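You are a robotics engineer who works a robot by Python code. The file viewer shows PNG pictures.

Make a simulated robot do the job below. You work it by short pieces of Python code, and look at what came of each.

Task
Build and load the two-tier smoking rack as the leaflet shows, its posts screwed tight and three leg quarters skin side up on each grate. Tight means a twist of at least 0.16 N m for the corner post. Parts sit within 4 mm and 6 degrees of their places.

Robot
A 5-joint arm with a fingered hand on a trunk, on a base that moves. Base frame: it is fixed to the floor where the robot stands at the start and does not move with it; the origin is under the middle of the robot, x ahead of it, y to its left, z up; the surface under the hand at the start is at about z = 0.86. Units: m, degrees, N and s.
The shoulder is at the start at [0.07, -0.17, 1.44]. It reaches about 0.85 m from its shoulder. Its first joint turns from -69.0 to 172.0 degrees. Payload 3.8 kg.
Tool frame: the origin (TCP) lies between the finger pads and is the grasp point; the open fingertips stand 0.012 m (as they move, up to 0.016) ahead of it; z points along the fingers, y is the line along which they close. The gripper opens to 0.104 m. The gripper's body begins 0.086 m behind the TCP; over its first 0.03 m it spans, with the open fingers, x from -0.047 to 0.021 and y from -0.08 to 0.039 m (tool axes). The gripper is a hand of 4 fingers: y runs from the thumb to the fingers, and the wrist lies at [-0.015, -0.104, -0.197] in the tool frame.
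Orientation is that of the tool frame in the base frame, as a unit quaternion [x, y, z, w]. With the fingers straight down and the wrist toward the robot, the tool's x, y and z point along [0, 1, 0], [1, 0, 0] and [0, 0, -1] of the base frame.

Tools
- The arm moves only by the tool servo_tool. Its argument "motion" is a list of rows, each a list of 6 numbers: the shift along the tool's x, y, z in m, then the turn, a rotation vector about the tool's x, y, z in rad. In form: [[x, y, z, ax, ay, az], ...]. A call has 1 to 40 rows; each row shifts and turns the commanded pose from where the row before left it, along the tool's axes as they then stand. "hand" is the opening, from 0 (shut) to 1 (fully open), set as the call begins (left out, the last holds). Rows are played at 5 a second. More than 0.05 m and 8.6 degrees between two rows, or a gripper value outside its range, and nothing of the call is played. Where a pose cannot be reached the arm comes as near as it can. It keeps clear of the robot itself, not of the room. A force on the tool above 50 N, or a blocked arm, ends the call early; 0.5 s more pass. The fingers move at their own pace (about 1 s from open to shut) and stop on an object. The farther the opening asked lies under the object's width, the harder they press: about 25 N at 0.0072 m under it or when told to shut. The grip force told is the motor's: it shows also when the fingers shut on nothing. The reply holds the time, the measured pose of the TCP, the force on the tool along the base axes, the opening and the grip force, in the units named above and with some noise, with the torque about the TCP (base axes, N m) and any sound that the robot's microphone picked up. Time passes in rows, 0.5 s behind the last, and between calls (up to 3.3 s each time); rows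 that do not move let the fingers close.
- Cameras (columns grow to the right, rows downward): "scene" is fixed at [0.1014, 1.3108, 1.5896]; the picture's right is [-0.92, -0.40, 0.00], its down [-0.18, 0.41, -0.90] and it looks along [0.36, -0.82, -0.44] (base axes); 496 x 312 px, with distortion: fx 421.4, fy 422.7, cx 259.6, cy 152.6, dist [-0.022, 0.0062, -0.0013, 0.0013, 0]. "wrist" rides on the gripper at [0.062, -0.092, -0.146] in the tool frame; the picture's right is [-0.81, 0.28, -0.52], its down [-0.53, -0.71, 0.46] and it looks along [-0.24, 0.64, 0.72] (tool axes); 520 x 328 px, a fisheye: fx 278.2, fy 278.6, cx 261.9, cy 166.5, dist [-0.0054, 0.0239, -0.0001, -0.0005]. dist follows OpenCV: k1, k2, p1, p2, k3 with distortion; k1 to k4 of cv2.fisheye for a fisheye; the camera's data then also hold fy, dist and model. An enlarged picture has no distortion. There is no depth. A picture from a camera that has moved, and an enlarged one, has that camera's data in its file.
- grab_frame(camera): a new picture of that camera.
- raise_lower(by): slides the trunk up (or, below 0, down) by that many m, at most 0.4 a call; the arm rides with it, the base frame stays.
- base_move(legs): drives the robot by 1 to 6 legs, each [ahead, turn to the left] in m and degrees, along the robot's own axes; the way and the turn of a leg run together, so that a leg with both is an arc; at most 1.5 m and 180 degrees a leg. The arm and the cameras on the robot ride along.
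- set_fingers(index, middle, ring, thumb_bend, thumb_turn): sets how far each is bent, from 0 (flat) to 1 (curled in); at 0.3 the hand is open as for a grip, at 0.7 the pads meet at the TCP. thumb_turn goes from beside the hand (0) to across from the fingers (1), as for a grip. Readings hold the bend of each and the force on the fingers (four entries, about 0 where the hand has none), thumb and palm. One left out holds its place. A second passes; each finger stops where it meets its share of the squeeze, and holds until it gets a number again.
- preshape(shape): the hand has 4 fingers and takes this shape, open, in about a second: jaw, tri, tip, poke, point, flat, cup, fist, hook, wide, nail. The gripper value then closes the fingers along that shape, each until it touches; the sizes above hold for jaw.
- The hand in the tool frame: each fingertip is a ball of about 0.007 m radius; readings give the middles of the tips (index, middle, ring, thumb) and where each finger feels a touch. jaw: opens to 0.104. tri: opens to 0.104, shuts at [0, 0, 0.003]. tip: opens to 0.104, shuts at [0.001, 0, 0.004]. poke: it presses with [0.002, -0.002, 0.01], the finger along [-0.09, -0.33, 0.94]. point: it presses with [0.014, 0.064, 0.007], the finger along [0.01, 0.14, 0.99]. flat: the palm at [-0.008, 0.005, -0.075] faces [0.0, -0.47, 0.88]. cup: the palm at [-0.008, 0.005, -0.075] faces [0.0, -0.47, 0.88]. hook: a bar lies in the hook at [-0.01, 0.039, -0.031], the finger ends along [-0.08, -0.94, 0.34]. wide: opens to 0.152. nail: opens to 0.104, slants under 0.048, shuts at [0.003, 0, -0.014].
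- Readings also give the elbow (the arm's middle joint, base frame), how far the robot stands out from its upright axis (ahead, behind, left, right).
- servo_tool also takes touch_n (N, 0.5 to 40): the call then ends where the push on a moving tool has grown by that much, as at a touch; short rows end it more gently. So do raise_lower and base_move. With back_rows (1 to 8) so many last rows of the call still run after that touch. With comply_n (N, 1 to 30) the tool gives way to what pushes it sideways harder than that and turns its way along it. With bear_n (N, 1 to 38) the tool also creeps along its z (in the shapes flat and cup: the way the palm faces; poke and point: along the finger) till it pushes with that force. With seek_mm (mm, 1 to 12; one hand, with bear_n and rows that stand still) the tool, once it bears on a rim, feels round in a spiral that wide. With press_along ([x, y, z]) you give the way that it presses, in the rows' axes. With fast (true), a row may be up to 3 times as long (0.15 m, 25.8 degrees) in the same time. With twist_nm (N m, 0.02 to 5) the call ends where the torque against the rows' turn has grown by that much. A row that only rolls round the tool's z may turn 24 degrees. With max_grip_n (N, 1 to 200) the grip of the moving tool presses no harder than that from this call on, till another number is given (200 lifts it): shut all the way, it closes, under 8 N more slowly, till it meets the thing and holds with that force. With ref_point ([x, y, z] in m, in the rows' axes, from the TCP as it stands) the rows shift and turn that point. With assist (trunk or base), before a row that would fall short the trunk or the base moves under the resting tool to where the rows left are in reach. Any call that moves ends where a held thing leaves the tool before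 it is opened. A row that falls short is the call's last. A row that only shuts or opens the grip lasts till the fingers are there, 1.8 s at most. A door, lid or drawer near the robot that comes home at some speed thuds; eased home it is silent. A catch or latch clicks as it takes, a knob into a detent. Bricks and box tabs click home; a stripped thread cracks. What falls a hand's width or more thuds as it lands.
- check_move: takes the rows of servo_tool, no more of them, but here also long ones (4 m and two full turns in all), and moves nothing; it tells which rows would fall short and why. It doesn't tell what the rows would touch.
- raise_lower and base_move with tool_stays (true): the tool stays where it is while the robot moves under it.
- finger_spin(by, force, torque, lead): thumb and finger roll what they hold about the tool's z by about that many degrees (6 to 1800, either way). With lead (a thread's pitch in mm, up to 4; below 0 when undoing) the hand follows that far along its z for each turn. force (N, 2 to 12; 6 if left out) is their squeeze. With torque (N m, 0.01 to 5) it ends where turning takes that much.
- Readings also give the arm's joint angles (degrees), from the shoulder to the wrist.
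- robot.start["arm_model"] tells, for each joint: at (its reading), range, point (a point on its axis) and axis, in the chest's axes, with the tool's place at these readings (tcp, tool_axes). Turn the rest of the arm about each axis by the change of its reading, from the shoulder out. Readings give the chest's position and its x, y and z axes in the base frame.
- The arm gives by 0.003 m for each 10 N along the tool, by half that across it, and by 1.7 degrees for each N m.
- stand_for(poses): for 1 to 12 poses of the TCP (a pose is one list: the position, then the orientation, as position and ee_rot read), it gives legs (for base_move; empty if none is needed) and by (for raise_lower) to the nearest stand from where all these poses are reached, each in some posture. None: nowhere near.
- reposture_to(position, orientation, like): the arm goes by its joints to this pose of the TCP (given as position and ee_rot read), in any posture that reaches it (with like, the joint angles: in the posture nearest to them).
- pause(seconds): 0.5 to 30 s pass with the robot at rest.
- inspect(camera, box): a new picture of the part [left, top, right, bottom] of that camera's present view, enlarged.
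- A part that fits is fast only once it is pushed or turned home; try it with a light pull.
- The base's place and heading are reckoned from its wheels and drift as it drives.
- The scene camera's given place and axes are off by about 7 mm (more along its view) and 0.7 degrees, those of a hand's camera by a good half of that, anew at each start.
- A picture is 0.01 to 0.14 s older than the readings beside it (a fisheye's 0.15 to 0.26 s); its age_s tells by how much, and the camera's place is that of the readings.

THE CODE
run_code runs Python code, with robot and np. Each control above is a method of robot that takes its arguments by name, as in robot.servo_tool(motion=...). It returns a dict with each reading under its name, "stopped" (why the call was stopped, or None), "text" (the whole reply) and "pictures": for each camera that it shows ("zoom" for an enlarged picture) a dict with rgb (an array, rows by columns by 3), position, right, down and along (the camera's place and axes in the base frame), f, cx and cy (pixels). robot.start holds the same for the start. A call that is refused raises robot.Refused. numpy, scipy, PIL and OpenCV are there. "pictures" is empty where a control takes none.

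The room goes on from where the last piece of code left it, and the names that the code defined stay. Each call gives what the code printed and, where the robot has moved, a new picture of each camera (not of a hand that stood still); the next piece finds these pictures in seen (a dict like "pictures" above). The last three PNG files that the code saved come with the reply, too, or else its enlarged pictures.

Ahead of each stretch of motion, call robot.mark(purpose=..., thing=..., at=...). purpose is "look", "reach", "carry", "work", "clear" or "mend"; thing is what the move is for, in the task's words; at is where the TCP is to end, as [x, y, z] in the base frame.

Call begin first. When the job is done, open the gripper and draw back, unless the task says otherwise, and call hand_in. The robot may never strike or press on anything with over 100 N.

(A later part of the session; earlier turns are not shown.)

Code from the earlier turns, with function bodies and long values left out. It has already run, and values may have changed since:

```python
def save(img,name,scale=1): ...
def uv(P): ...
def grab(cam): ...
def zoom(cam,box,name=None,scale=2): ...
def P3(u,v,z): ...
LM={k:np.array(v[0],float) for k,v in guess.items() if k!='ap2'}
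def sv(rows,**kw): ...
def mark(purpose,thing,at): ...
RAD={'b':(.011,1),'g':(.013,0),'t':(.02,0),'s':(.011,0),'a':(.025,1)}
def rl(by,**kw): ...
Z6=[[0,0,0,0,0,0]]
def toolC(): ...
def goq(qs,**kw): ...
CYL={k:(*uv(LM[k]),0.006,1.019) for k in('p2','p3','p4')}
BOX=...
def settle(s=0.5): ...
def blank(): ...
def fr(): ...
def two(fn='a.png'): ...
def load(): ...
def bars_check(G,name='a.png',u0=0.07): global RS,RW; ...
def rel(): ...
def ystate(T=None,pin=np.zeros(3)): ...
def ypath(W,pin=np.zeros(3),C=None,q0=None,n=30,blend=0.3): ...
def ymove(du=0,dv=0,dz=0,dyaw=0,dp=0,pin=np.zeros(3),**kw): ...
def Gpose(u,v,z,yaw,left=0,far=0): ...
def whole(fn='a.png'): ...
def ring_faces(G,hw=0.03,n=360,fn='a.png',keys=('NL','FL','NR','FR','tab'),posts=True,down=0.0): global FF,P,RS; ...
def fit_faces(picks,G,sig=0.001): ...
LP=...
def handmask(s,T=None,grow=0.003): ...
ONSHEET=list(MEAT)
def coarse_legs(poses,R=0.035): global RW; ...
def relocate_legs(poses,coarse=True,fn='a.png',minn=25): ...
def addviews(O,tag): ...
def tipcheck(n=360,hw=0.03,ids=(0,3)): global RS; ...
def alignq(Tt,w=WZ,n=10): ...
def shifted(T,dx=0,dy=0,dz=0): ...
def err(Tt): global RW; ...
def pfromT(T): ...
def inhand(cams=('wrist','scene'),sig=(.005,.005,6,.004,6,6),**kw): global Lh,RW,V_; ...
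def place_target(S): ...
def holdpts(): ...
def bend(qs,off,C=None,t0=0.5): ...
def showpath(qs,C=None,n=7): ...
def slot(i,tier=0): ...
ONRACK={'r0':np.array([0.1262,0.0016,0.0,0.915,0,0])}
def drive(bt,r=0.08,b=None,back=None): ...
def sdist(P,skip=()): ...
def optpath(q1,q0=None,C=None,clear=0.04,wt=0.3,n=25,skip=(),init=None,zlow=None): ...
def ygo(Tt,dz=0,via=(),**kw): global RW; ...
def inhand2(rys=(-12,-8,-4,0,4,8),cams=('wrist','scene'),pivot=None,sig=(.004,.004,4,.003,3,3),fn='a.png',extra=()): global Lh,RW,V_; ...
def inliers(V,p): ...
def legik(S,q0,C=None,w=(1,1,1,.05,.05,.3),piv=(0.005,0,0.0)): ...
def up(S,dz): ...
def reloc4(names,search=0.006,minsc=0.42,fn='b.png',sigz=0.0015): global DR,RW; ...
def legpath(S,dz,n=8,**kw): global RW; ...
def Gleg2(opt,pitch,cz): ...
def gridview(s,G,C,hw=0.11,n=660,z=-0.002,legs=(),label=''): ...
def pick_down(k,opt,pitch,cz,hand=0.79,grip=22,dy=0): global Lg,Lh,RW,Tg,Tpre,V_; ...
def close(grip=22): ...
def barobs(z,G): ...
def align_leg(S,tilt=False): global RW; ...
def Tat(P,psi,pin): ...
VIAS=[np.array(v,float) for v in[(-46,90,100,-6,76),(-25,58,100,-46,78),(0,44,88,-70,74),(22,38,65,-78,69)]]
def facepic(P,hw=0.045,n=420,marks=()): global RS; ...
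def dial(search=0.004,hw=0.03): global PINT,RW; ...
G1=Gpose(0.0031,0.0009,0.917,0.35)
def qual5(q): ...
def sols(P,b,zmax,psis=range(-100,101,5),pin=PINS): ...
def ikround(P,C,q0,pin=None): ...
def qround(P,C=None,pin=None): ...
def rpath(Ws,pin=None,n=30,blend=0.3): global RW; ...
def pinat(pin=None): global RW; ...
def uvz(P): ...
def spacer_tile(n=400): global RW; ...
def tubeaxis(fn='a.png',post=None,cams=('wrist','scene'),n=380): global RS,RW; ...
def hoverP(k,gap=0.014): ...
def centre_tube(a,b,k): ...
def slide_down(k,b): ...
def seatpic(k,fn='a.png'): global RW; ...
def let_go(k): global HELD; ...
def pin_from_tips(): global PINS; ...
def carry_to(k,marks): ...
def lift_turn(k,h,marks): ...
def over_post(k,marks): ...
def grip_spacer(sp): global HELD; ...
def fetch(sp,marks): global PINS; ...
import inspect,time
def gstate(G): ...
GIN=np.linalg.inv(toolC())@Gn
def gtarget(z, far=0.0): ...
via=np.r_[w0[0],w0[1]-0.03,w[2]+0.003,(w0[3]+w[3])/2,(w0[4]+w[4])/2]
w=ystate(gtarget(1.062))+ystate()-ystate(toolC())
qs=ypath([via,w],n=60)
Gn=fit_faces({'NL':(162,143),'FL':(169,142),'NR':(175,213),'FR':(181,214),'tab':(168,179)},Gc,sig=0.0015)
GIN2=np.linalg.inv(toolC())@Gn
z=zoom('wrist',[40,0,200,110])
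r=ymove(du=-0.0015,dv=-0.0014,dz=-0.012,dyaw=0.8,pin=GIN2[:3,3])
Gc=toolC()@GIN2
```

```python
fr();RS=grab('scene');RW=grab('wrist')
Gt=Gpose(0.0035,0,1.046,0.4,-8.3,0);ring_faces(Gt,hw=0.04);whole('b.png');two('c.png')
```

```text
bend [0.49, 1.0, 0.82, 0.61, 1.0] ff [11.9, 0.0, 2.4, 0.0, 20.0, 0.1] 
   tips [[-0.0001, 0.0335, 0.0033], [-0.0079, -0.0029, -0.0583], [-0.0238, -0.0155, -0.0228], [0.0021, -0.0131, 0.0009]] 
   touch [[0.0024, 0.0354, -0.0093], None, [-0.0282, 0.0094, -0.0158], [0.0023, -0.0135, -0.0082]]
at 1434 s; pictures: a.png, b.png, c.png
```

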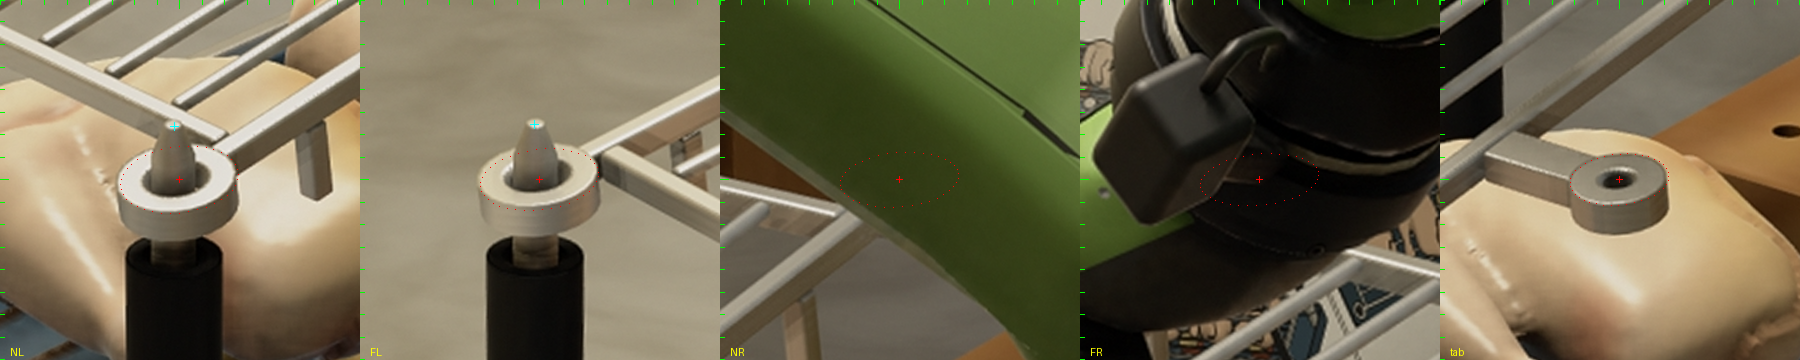

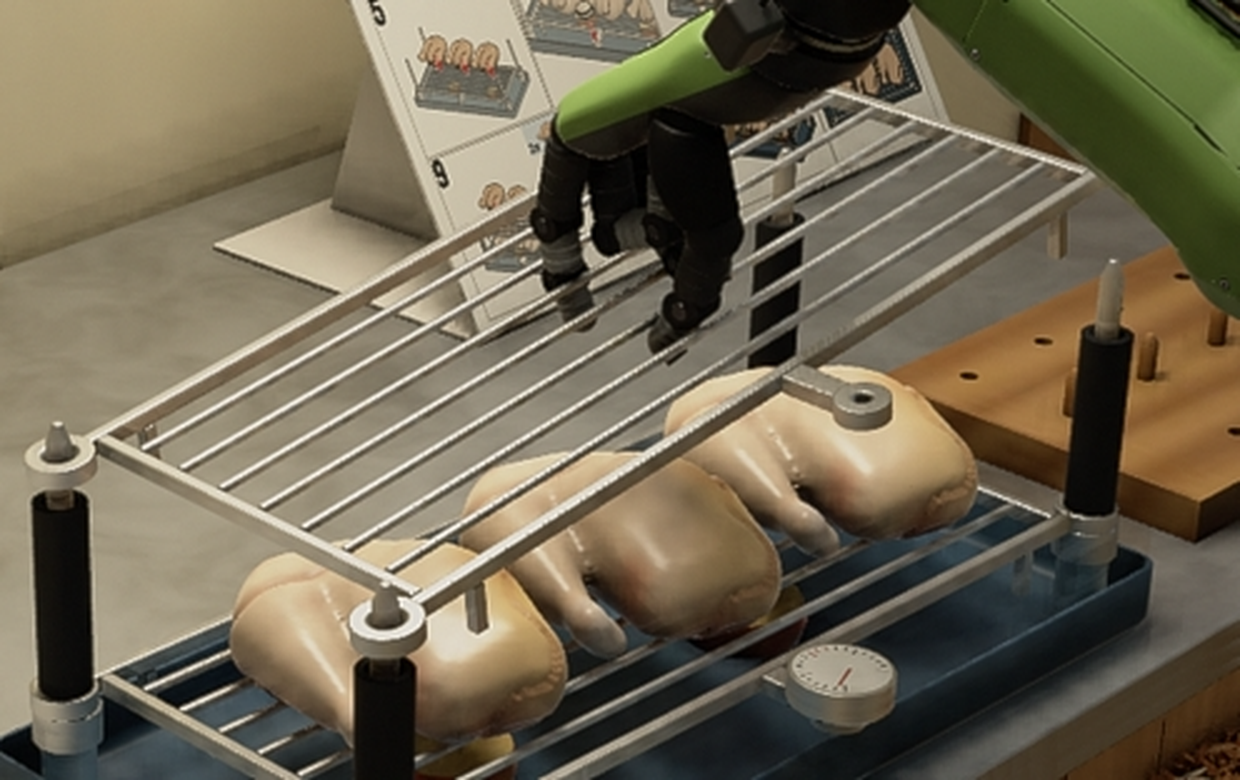

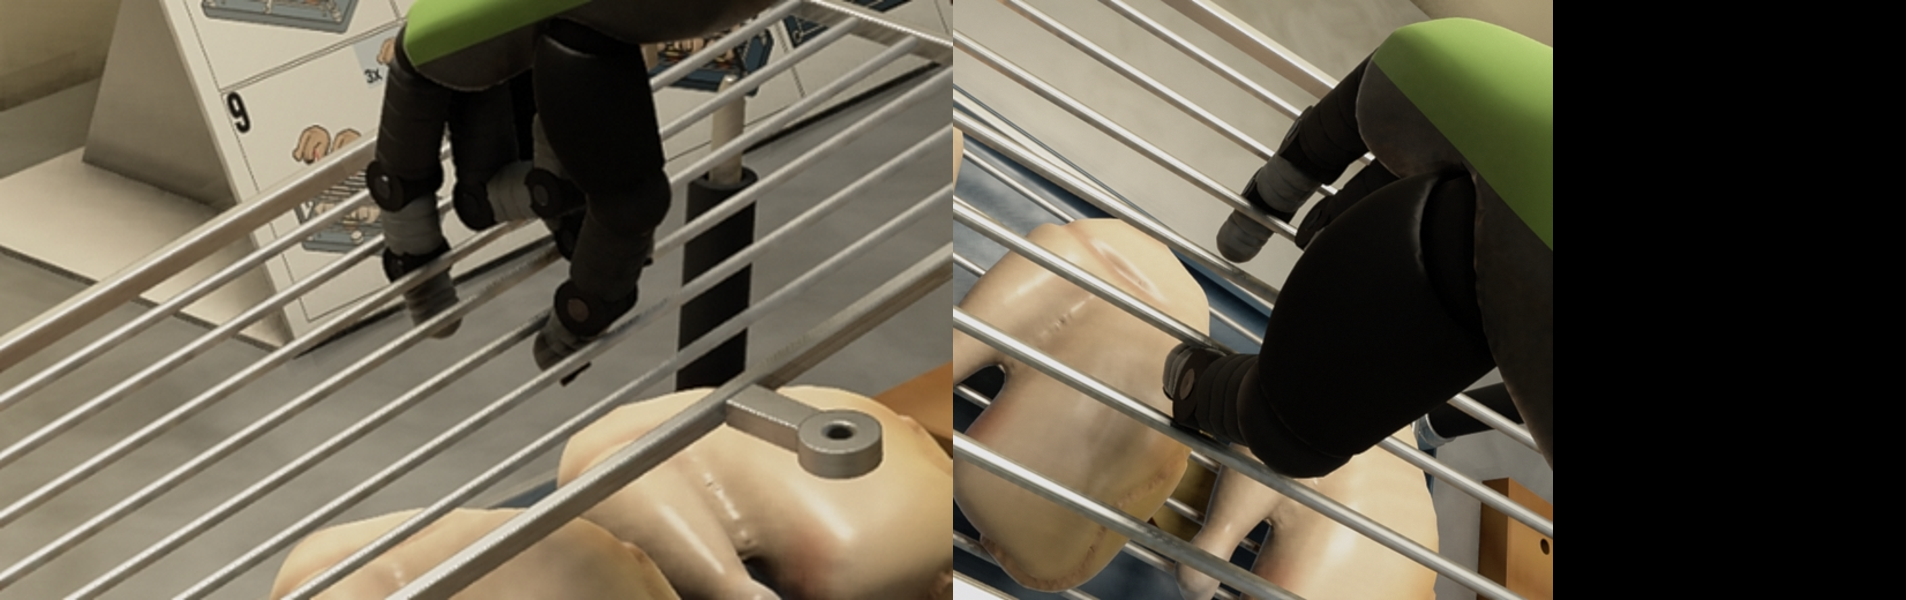

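```python
r=rl(-0.021,touch_n=12);print(r['stopped']);settle();load();fr()
Gt=Gpose(0.003,0,1.025,0.4,-5.3,0);ring_faces(Gt,hw=0.03)
```

```text
t1435.6 uvz [-0.0016 -0.0165  1.0129] psi_t 0.6 tilt 1.9 F [-1.2, -0.4, -8.6] Tq [0.03, 0.04, 0.04] w 0.033 gf 12.3 chz 1.465 q [-13.3, 0.7, 126.8, -78.1, -0.5] base [0.2082, 0.3861, -26.2]  
    {'touch': [[0.0001, 0.0374, -0.0098], None, None, [0.0007, -0.011, -0.007]]}
None
   Fz -8.95 Fu -0.83 Fv -0.61  load at u 0.4 v 6.0 mm  Tz 0.06 [11.4, 0.0, 0.0, 0.0, 14.2, 0.0]
   bend [0.48, 1.0, 0.81, 0.61, 1.0] ff [11.4, 0.0, 0.0, 0.0, 14.2, 0.0] 
   tips [[0.0002, 0.036, 0.004], [-0.0079, -0.0029, -0.0583], [-0.024, -0.0128, -0.0228], [0.0017, -0.0111, -0.0001]] 
   touch [[0.001, 0.038, -0.0101], None, None, [0.0013, -0.0104, -0.0073]]
at 1436 s; pictures: scene, wrist, a.png
```

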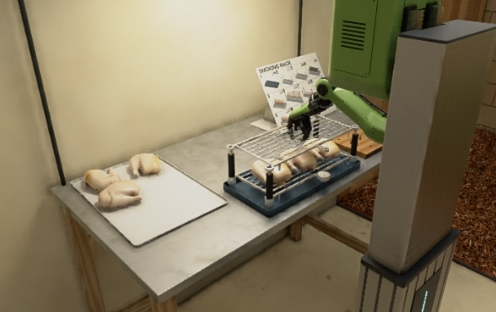

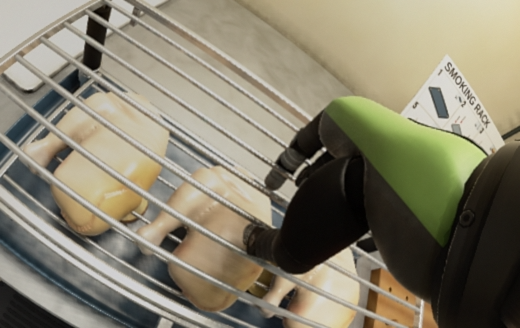

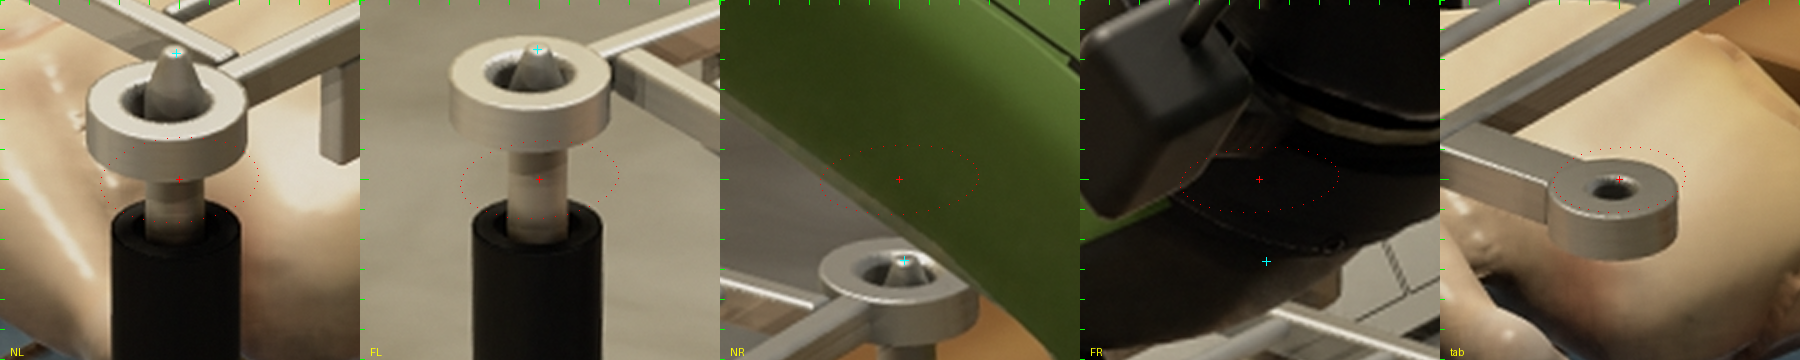

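```python
r=rl(-0.0205,touch_n=12);print(r['stopped']);settle();load();fr()
Gt=Gpose(0.0026,0,1.005,0.34,0,0);ring_faces(Gt,hw=0.03);whole('b.png')
```

```text
t1437.9 uvz [-0.0005 -0.0155  0.994 ] psi_t 0.6 tilt 1.8 F [-0.9, -1.2, -7.6] Tq [0.06, 0.11, 0.01] w 0.033 gf 13.6 chz 1.4449 q [-13.3, 0.7, 127.1, -78.3, -0.5] base [0.2082, 0.3861, -26.1]  
    {'touch': [[0.0007, 0.0371, -0.0094], None, None, [0.0008, -0.0111, -0.007]]}
None
   Fz -7.57 Fu -1.54 Fv 0.15  load at u 3.4 v 16.0 mm  Tz 0.02 [11.7, 0.0, 0.1, 0.1, 15.7, 0.0]
   bend [0.48, 1.0, 0.81, 0.61, 1.0] ff [11.7, 0.0, 0.1, 0.1, 15.7, 0.0] 
   tips [[0.0002, 0.036, 0.004], [-0.0079, -0.0029, -0.0583], [-0.024, -0.0128, -0.0228], [0.0017, -0.0111, -0.0001]] 
   touch [[0.0012, 0.0365, -0.0097], None, None, [0.0014, -0.0112, -0.0067]]
at 1438 s; pictures: scene, wrist, a.png, b.png
```

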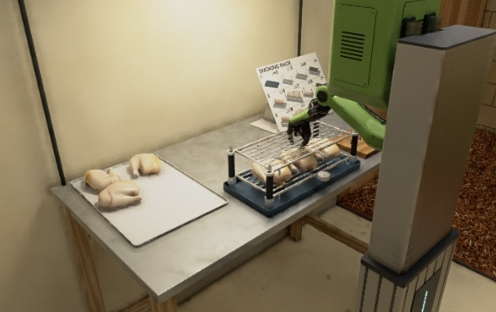

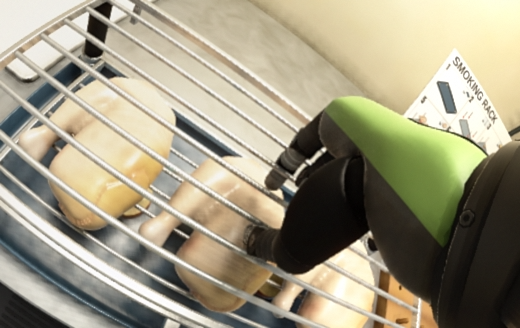

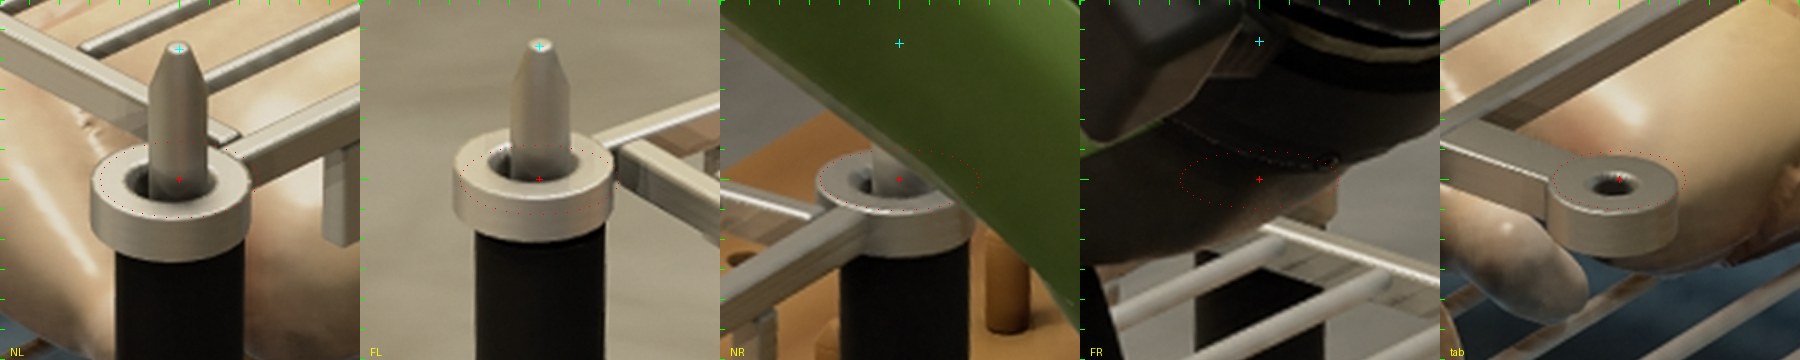

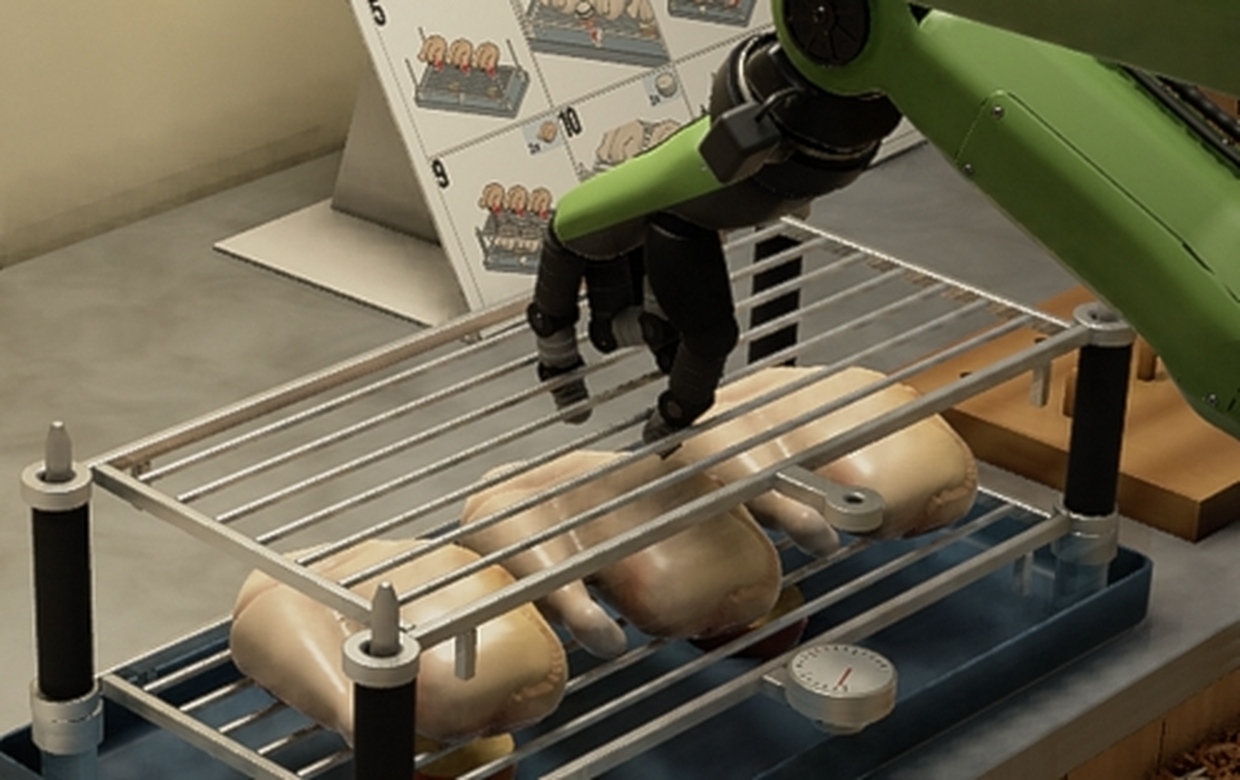

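```python
mark('clear','second grate',P3(0,-0.002,1.04))
r=sv(Z6*3,hand=0,max_grip_n=1);load();fr()
r=ymove(dv=0.012,dz=0.008,touch_n=7);print(r['stopped']);rel();fr()
RS=grab('scene');RW=grab('wrist');two('b.png');ring_faces(Gt,hw=0.03)
```

```text
t1439.2 uvz [ 0.0002 -0.0156  0.997 ] psi_t 0.5 tilt 1.7 F [2.2, -0.5, -0.3] Tq [0.02, 0.03, 0.01] w 0.0412 gf 1.0 chz 1.4445 q [-13.1, 0.7, 127.4, -78.7, -0.4] base [0.2082, 0.3861, -26.1]  
    {'mean force': [0.76, -0.93, -3.66], 'touch': [[0.0005, 0.0342, -0.0038], None, None, [-0.0003, -0.0303, -0.0053]], "joints allow a turn about the tool's z of": [0.0, 0.0]}
   Fz -3.66 Fu -0.50 Fv 1.09  load at u -1.3 v 9.8 mm  Tz 0.01 [1.7, 0.0, 0.0, 0.0, 0.7, 0.0]
   bend [0.48, 0.94, 0.96, 0.61, 1.0] ff [1.7, 0.0, 0.0, 0.0, 0.7, 0.0] 
   tips [[0.0, 0.0349, 0.004], [-0.0088, -0.0029, -0.0481], [-0.0257, -0.007, -0.0565], [0.0, -0.0183, 0.002]] 
   touch [[0.0005, 0.0342, -0.0038], None, None, [-0.0003, -0.0303, -0.0053]]
t1440.3 uvz [-0.0002 -0.0063  1.004 ] psi_t 0.6 tilt 1.8 F [-3.4, 2.0, -1.0] Tq [-0.02, 0.01, 0.04] w 0.042 gf 1.0 chz 1.4451 q [-10.8, 0.7, 127.0, -80.6, -0.5] base [0.2081, 0.3862, -26.2]  
    {'touch': [[0.0015, 0.0274, 0.003], None, None, [-0.0002, -0.0205, 0.0036]], "joints allow a turn about the tool's z of": [0.0, 0.0]}
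None
   Fu 0.3 Fv -3.9 Fz -1.0 [0.4, 0.0, 0.0, 0.0, 4.0, 0.0] [[0.0015, 0.0274, 0.003], None, None, [-0.0002, -0.0205, 0.0036]] [[-0.0006, 0.0341, 0.0047], [0.0001, -0.0248, 0.0045]]
   bend [0.49, 0.94, 0.96, 0.59, 1.0] ff [0.4, 0.0, 0.0, 0.0, 4.0, 0.0] 
   tips [[-0.0006, 0.0341, 0.0047], [-0.0086, -0.0035, -0.0487], [-0.0249, -0.0062, -0.0567], [0.0001, -0.0248, 0.0045]] 
   touch [[0.0015, 0.0274, 0.003], None, None, [-0.0002, -0.0205, 0.0036]]
at 1440 s; pictures: scene, wrist, b.png, a.png
```

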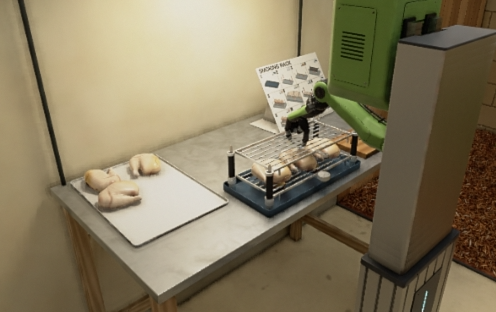

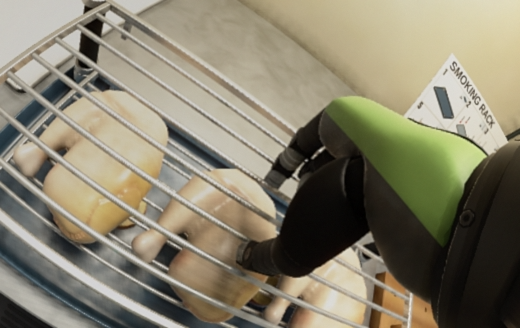

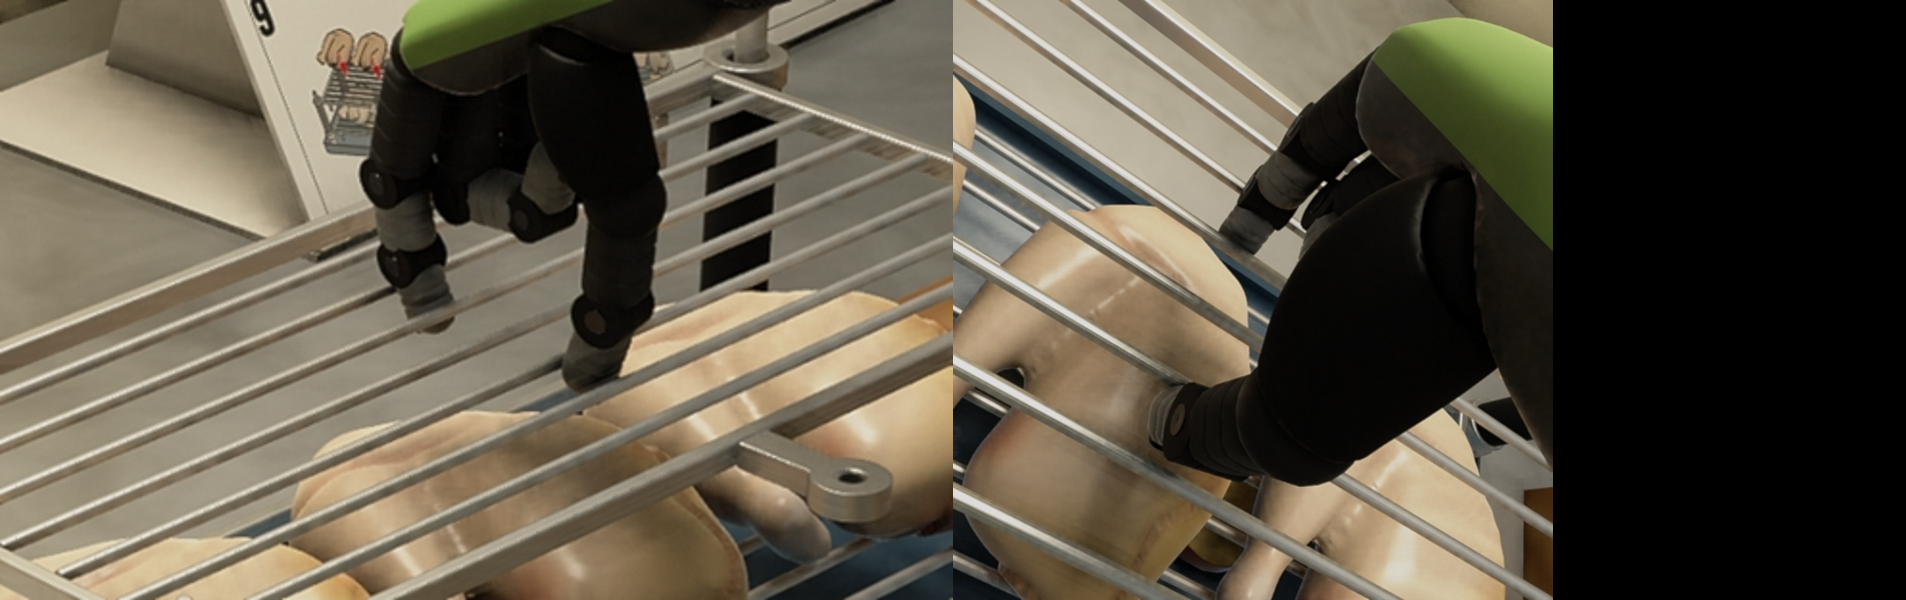

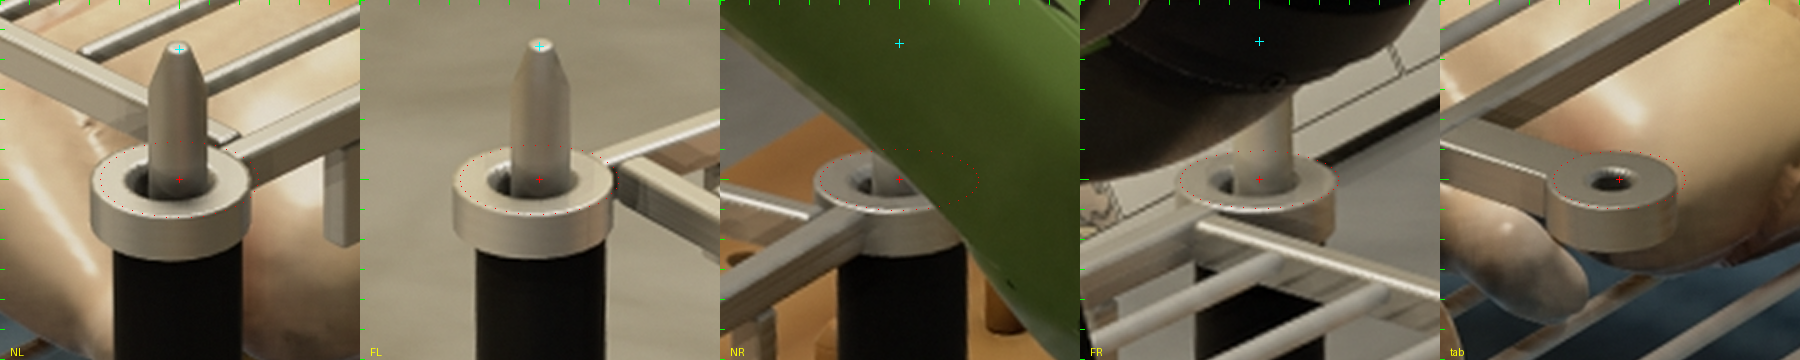

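```python
r=ymove(dv=0.002,dz=0.035,hand=0.5,touch_n=5);print(r['stopped']);rel()
ring_faces(Gt,hw=0.03)
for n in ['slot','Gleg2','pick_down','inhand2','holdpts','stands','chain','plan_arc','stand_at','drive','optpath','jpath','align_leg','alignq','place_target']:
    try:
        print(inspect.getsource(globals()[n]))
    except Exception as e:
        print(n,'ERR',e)
```

```text
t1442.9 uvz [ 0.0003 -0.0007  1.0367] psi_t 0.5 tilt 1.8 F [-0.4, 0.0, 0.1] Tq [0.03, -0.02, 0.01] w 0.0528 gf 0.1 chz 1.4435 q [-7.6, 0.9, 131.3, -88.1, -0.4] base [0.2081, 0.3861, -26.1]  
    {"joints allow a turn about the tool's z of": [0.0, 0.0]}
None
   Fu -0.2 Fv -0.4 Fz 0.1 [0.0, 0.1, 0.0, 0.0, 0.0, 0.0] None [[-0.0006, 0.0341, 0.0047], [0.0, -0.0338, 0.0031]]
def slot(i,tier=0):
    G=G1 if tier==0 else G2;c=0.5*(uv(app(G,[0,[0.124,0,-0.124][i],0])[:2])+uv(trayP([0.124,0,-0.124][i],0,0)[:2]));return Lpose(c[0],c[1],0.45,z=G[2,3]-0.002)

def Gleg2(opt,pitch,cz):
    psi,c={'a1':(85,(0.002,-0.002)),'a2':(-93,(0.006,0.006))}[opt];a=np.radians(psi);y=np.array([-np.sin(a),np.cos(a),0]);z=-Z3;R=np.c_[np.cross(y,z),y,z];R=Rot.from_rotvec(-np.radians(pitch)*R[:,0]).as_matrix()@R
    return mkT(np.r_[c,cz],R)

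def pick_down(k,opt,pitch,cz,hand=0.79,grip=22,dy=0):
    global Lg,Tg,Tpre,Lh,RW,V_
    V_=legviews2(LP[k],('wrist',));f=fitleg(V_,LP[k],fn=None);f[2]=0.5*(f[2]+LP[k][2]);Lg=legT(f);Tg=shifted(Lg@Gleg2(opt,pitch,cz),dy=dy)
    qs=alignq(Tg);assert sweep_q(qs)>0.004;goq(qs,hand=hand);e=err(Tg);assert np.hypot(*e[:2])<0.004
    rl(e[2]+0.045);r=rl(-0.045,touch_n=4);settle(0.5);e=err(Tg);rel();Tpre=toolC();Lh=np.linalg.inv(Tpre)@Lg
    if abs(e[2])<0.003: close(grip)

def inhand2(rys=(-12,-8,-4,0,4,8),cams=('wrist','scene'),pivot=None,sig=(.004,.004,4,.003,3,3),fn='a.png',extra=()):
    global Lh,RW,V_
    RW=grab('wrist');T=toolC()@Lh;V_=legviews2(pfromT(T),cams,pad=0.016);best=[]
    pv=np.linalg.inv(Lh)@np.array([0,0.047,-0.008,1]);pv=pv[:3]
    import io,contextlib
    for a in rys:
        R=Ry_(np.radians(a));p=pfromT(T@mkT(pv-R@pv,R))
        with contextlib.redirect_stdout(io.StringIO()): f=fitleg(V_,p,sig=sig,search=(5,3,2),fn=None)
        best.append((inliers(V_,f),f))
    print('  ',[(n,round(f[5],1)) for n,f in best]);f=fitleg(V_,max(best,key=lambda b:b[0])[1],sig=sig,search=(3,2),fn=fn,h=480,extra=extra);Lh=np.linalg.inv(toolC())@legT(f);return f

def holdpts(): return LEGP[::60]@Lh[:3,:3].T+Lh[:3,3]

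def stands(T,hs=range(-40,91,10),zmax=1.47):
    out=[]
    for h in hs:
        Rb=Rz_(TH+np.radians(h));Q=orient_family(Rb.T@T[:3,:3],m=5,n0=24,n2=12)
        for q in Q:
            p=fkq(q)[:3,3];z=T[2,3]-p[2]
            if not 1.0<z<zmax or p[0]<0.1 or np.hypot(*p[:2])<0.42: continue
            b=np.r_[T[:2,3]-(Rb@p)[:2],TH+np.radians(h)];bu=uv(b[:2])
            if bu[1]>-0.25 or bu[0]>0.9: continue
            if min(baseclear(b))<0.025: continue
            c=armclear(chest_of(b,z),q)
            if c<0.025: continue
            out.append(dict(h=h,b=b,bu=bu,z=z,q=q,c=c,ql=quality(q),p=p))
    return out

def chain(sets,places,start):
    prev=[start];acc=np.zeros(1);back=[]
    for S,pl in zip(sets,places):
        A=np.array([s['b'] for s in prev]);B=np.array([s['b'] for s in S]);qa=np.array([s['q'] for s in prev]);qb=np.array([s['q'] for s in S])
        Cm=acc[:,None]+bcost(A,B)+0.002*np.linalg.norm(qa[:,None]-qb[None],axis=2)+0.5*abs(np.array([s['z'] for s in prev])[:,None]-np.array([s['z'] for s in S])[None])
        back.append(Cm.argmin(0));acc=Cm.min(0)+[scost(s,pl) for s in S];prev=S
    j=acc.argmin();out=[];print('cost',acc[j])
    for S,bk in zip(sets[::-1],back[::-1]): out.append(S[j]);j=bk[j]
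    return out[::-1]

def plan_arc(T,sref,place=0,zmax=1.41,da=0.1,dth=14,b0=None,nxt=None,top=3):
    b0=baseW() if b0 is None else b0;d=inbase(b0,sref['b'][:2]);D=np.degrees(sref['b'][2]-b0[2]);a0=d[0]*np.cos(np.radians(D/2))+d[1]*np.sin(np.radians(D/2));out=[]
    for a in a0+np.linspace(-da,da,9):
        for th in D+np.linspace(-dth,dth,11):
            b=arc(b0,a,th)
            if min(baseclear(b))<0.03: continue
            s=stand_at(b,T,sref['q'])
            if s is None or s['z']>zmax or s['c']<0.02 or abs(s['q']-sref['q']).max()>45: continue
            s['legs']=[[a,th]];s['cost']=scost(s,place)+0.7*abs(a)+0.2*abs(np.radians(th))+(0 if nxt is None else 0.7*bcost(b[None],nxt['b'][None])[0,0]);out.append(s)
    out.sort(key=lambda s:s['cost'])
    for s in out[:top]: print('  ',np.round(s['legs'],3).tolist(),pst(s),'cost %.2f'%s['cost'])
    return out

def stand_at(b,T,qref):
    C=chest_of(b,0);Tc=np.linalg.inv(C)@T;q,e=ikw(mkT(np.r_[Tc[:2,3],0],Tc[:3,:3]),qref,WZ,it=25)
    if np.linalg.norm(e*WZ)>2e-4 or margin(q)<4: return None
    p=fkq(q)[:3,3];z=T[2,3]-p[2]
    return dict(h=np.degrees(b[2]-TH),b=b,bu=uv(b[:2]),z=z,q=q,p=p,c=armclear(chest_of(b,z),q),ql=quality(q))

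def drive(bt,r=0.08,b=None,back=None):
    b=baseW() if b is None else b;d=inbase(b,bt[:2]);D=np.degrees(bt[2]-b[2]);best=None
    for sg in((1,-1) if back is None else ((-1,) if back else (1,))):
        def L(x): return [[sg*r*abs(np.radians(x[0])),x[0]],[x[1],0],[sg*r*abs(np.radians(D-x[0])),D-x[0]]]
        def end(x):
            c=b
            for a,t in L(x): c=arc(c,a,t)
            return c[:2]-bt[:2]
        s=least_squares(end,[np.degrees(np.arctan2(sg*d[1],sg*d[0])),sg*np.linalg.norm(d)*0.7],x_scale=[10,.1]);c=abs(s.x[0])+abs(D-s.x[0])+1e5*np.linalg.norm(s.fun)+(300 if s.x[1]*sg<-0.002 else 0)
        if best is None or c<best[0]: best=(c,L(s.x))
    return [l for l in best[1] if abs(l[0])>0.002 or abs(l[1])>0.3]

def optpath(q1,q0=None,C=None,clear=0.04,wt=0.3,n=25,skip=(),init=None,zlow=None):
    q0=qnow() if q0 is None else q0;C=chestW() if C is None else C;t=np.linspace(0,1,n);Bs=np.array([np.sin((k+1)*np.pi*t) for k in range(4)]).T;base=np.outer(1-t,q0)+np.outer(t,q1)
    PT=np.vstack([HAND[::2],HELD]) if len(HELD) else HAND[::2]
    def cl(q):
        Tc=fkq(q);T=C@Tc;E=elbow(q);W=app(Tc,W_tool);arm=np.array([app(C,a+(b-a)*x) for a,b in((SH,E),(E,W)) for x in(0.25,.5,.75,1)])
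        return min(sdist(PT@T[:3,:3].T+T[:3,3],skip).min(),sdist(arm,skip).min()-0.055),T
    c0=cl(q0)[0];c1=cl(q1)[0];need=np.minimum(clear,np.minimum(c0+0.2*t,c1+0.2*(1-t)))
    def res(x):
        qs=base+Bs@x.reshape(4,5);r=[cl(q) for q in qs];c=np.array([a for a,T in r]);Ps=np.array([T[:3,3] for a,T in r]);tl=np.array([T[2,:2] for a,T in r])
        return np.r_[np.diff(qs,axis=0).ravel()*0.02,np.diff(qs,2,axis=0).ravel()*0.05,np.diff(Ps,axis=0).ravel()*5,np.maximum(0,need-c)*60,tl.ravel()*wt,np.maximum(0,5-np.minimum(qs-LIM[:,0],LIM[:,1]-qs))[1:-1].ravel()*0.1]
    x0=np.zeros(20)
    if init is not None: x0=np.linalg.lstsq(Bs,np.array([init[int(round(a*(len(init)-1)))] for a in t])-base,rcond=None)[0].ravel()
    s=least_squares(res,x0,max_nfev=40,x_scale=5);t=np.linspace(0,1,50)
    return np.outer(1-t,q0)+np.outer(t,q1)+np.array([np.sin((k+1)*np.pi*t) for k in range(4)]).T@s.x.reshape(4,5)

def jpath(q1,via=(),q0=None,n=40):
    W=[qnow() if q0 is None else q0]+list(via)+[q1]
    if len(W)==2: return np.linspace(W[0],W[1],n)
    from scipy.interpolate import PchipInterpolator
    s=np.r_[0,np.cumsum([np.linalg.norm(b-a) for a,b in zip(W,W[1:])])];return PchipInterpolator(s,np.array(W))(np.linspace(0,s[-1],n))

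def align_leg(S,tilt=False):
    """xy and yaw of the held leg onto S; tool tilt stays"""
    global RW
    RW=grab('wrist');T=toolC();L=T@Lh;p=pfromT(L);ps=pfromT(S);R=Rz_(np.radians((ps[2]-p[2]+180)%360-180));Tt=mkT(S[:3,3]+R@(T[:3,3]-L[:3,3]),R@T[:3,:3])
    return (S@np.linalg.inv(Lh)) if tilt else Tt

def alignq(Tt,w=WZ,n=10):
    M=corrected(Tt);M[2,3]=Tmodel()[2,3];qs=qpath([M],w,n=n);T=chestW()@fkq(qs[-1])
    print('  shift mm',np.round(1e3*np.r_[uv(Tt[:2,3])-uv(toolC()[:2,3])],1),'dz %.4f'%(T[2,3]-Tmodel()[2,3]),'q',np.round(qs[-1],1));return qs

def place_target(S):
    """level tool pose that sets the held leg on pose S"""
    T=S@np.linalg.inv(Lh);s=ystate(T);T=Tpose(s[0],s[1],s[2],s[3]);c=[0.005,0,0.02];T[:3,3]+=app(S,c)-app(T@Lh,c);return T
at 1443 s; pictures: scene, wrist, a.png
```

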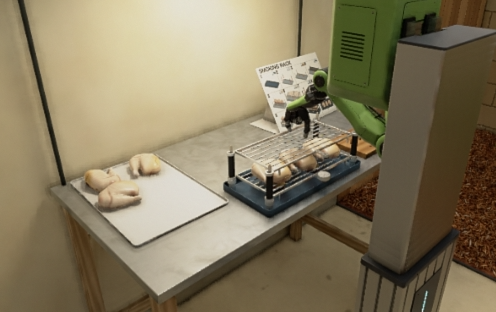

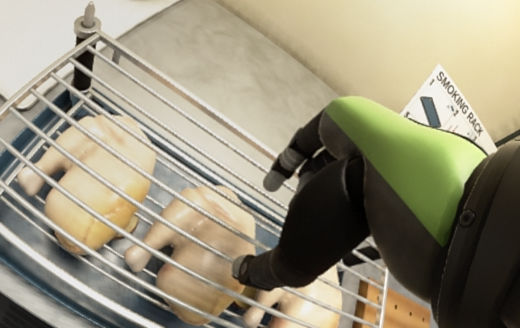

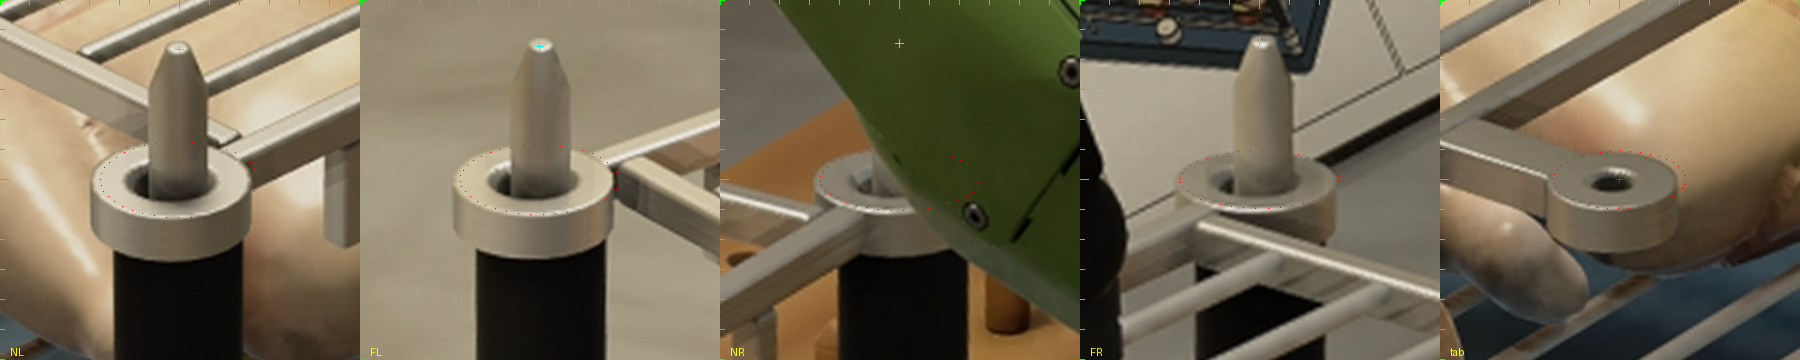

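```python
Gn=fit_faces({'NL':(171.5,180),'FL':(173.5,180),'NR':(174,180),'FR':(176,180),'tab':(173,181)},Gt,sig=0.0002);gstate(Gn)
print('BOX',BOX);print('CYL',CYL);print({k:np.round(np.r_[uv(v[:2]),v[2]],4).tolist() for k,v in LM.items()})
print('LP',LP,'ONSHEET',ONSHEET,'ONRACK',ONRACK);gstate(G1);print(VIAS,RAD)
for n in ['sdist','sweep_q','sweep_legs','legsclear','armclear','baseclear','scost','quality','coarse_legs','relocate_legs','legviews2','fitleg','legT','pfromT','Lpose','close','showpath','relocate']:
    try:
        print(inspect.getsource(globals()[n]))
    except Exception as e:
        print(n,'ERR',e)
blank()
```

```text
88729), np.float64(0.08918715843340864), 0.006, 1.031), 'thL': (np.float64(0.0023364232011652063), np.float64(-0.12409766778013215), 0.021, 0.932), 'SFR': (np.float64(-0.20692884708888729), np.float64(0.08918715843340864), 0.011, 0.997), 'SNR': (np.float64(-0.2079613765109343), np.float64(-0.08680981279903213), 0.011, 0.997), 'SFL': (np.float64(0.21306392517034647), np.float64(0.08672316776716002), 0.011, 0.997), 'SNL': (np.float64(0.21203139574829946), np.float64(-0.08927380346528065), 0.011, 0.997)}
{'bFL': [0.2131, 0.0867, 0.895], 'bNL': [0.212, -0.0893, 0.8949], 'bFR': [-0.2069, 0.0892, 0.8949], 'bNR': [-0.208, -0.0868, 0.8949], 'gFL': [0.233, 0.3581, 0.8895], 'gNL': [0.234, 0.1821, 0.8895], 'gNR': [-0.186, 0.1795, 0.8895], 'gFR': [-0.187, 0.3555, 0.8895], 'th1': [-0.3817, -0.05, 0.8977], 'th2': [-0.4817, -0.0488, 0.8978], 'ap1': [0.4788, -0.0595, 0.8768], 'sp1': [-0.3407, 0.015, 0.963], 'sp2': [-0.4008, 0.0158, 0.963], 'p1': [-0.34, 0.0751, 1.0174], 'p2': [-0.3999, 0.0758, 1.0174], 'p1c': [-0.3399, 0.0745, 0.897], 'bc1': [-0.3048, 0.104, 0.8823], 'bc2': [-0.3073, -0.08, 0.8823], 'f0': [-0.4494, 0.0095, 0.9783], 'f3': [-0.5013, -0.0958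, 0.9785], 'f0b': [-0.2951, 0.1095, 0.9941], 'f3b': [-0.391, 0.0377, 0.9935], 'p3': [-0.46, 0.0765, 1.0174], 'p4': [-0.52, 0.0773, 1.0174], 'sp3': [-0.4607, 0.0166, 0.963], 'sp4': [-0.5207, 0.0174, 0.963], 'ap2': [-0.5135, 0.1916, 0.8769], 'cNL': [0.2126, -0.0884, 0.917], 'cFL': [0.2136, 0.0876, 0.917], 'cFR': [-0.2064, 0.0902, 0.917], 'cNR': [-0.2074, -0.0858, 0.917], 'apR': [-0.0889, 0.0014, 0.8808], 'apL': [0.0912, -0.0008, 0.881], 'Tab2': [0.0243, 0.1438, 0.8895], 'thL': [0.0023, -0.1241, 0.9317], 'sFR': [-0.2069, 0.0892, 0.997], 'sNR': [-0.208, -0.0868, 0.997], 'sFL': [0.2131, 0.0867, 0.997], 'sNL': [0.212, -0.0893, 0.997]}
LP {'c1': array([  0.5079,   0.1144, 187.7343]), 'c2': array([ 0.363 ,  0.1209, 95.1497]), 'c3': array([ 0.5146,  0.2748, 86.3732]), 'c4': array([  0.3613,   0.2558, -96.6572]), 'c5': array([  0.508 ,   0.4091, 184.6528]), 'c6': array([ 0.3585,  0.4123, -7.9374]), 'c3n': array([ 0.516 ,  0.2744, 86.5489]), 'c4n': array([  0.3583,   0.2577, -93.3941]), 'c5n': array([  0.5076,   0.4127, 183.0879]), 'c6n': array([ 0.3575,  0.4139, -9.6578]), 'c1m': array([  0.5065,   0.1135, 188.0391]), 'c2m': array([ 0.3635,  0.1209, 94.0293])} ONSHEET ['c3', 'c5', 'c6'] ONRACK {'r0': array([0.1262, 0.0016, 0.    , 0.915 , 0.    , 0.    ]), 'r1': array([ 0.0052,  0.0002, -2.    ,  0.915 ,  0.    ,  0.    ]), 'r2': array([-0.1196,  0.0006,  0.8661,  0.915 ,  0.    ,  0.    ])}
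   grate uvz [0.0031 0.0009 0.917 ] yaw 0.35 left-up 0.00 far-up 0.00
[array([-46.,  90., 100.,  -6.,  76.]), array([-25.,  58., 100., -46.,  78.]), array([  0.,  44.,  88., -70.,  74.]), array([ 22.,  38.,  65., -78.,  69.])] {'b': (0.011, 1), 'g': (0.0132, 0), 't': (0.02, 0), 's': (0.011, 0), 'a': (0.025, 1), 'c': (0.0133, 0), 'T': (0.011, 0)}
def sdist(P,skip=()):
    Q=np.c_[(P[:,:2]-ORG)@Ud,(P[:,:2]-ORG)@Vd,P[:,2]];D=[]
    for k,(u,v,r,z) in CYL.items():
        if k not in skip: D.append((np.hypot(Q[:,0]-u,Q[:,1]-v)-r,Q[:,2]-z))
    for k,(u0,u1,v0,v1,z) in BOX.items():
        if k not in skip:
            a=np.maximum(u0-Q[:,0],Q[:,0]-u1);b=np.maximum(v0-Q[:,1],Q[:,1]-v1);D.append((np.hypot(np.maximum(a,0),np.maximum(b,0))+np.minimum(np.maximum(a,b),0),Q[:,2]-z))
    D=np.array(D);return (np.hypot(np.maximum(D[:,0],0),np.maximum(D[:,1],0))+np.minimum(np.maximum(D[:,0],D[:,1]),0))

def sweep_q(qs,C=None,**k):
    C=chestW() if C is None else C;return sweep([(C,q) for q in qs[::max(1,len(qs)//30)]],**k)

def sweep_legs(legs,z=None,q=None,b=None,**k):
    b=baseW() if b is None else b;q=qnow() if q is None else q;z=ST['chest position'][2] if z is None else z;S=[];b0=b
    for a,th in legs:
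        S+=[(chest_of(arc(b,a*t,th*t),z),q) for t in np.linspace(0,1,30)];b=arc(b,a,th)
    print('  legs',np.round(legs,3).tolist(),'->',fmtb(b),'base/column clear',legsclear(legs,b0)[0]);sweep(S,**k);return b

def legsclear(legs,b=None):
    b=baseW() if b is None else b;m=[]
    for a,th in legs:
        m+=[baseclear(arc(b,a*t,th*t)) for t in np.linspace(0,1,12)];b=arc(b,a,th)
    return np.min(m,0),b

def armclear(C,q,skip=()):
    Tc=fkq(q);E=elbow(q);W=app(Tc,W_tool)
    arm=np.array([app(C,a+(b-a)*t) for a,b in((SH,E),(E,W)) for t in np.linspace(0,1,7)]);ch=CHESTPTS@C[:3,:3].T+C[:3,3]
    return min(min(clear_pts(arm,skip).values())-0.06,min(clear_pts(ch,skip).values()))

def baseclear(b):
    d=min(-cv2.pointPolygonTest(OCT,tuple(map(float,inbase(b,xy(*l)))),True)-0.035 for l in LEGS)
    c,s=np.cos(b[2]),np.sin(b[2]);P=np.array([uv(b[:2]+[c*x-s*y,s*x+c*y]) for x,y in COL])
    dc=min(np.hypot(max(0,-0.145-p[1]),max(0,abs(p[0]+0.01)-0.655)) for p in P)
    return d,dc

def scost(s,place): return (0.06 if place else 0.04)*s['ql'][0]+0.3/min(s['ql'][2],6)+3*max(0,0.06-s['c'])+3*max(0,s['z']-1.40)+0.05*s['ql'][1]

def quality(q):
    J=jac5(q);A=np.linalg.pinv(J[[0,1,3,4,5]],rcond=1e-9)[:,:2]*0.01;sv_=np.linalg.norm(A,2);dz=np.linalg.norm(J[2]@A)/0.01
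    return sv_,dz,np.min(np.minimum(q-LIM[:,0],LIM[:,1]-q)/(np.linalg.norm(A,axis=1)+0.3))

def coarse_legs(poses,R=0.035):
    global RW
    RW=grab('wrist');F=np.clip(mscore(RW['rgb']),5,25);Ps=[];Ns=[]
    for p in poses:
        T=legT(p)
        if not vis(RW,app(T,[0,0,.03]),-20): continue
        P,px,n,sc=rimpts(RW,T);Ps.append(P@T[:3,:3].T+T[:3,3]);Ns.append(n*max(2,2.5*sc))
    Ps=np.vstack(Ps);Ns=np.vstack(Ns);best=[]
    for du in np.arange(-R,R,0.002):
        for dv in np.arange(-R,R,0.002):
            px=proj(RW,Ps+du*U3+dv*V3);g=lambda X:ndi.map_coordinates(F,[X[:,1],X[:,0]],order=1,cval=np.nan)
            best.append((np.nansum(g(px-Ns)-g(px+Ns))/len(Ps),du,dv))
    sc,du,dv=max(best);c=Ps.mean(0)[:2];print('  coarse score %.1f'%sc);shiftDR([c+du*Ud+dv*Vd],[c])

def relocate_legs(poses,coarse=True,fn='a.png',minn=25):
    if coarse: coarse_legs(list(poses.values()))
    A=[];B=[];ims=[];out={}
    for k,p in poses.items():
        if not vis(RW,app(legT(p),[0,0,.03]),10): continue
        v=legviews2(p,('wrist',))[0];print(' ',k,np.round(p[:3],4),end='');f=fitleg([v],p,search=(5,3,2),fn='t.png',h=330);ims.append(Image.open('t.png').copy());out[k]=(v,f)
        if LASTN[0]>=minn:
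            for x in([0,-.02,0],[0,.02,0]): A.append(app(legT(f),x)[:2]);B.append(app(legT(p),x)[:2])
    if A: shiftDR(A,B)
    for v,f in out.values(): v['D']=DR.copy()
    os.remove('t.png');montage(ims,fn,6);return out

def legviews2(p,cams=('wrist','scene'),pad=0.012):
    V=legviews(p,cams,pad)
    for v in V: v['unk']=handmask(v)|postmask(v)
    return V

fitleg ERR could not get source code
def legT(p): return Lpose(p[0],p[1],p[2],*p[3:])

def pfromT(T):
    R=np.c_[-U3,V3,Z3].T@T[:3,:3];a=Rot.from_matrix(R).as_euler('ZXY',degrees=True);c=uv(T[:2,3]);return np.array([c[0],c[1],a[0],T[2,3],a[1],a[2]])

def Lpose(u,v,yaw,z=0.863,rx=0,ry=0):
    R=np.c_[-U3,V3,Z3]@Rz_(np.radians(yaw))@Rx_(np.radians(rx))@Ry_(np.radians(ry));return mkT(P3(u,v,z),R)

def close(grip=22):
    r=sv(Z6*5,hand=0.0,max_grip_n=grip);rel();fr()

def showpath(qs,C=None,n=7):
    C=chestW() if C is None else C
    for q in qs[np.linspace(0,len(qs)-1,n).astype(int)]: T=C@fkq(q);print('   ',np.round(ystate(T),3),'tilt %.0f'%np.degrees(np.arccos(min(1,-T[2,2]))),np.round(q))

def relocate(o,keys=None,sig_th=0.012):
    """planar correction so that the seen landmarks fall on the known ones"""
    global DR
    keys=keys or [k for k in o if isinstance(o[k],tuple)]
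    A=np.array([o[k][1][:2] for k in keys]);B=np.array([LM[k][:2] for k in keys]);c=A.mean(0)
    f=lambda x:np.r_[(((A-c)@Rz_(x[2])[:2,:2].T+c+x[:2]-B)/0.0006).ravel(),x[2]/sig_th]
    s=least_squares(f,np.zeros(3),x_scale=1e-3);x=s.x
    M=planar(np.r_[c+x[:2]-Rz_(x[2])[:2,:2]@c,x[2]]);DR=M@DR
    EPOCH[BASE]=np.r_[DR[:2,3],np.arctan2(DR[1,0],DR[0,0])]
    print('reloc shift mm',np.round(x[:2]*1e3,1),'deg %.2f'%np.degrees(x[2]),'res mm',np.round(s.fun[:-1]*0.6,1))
at 1443 s; pictures: z.png
```

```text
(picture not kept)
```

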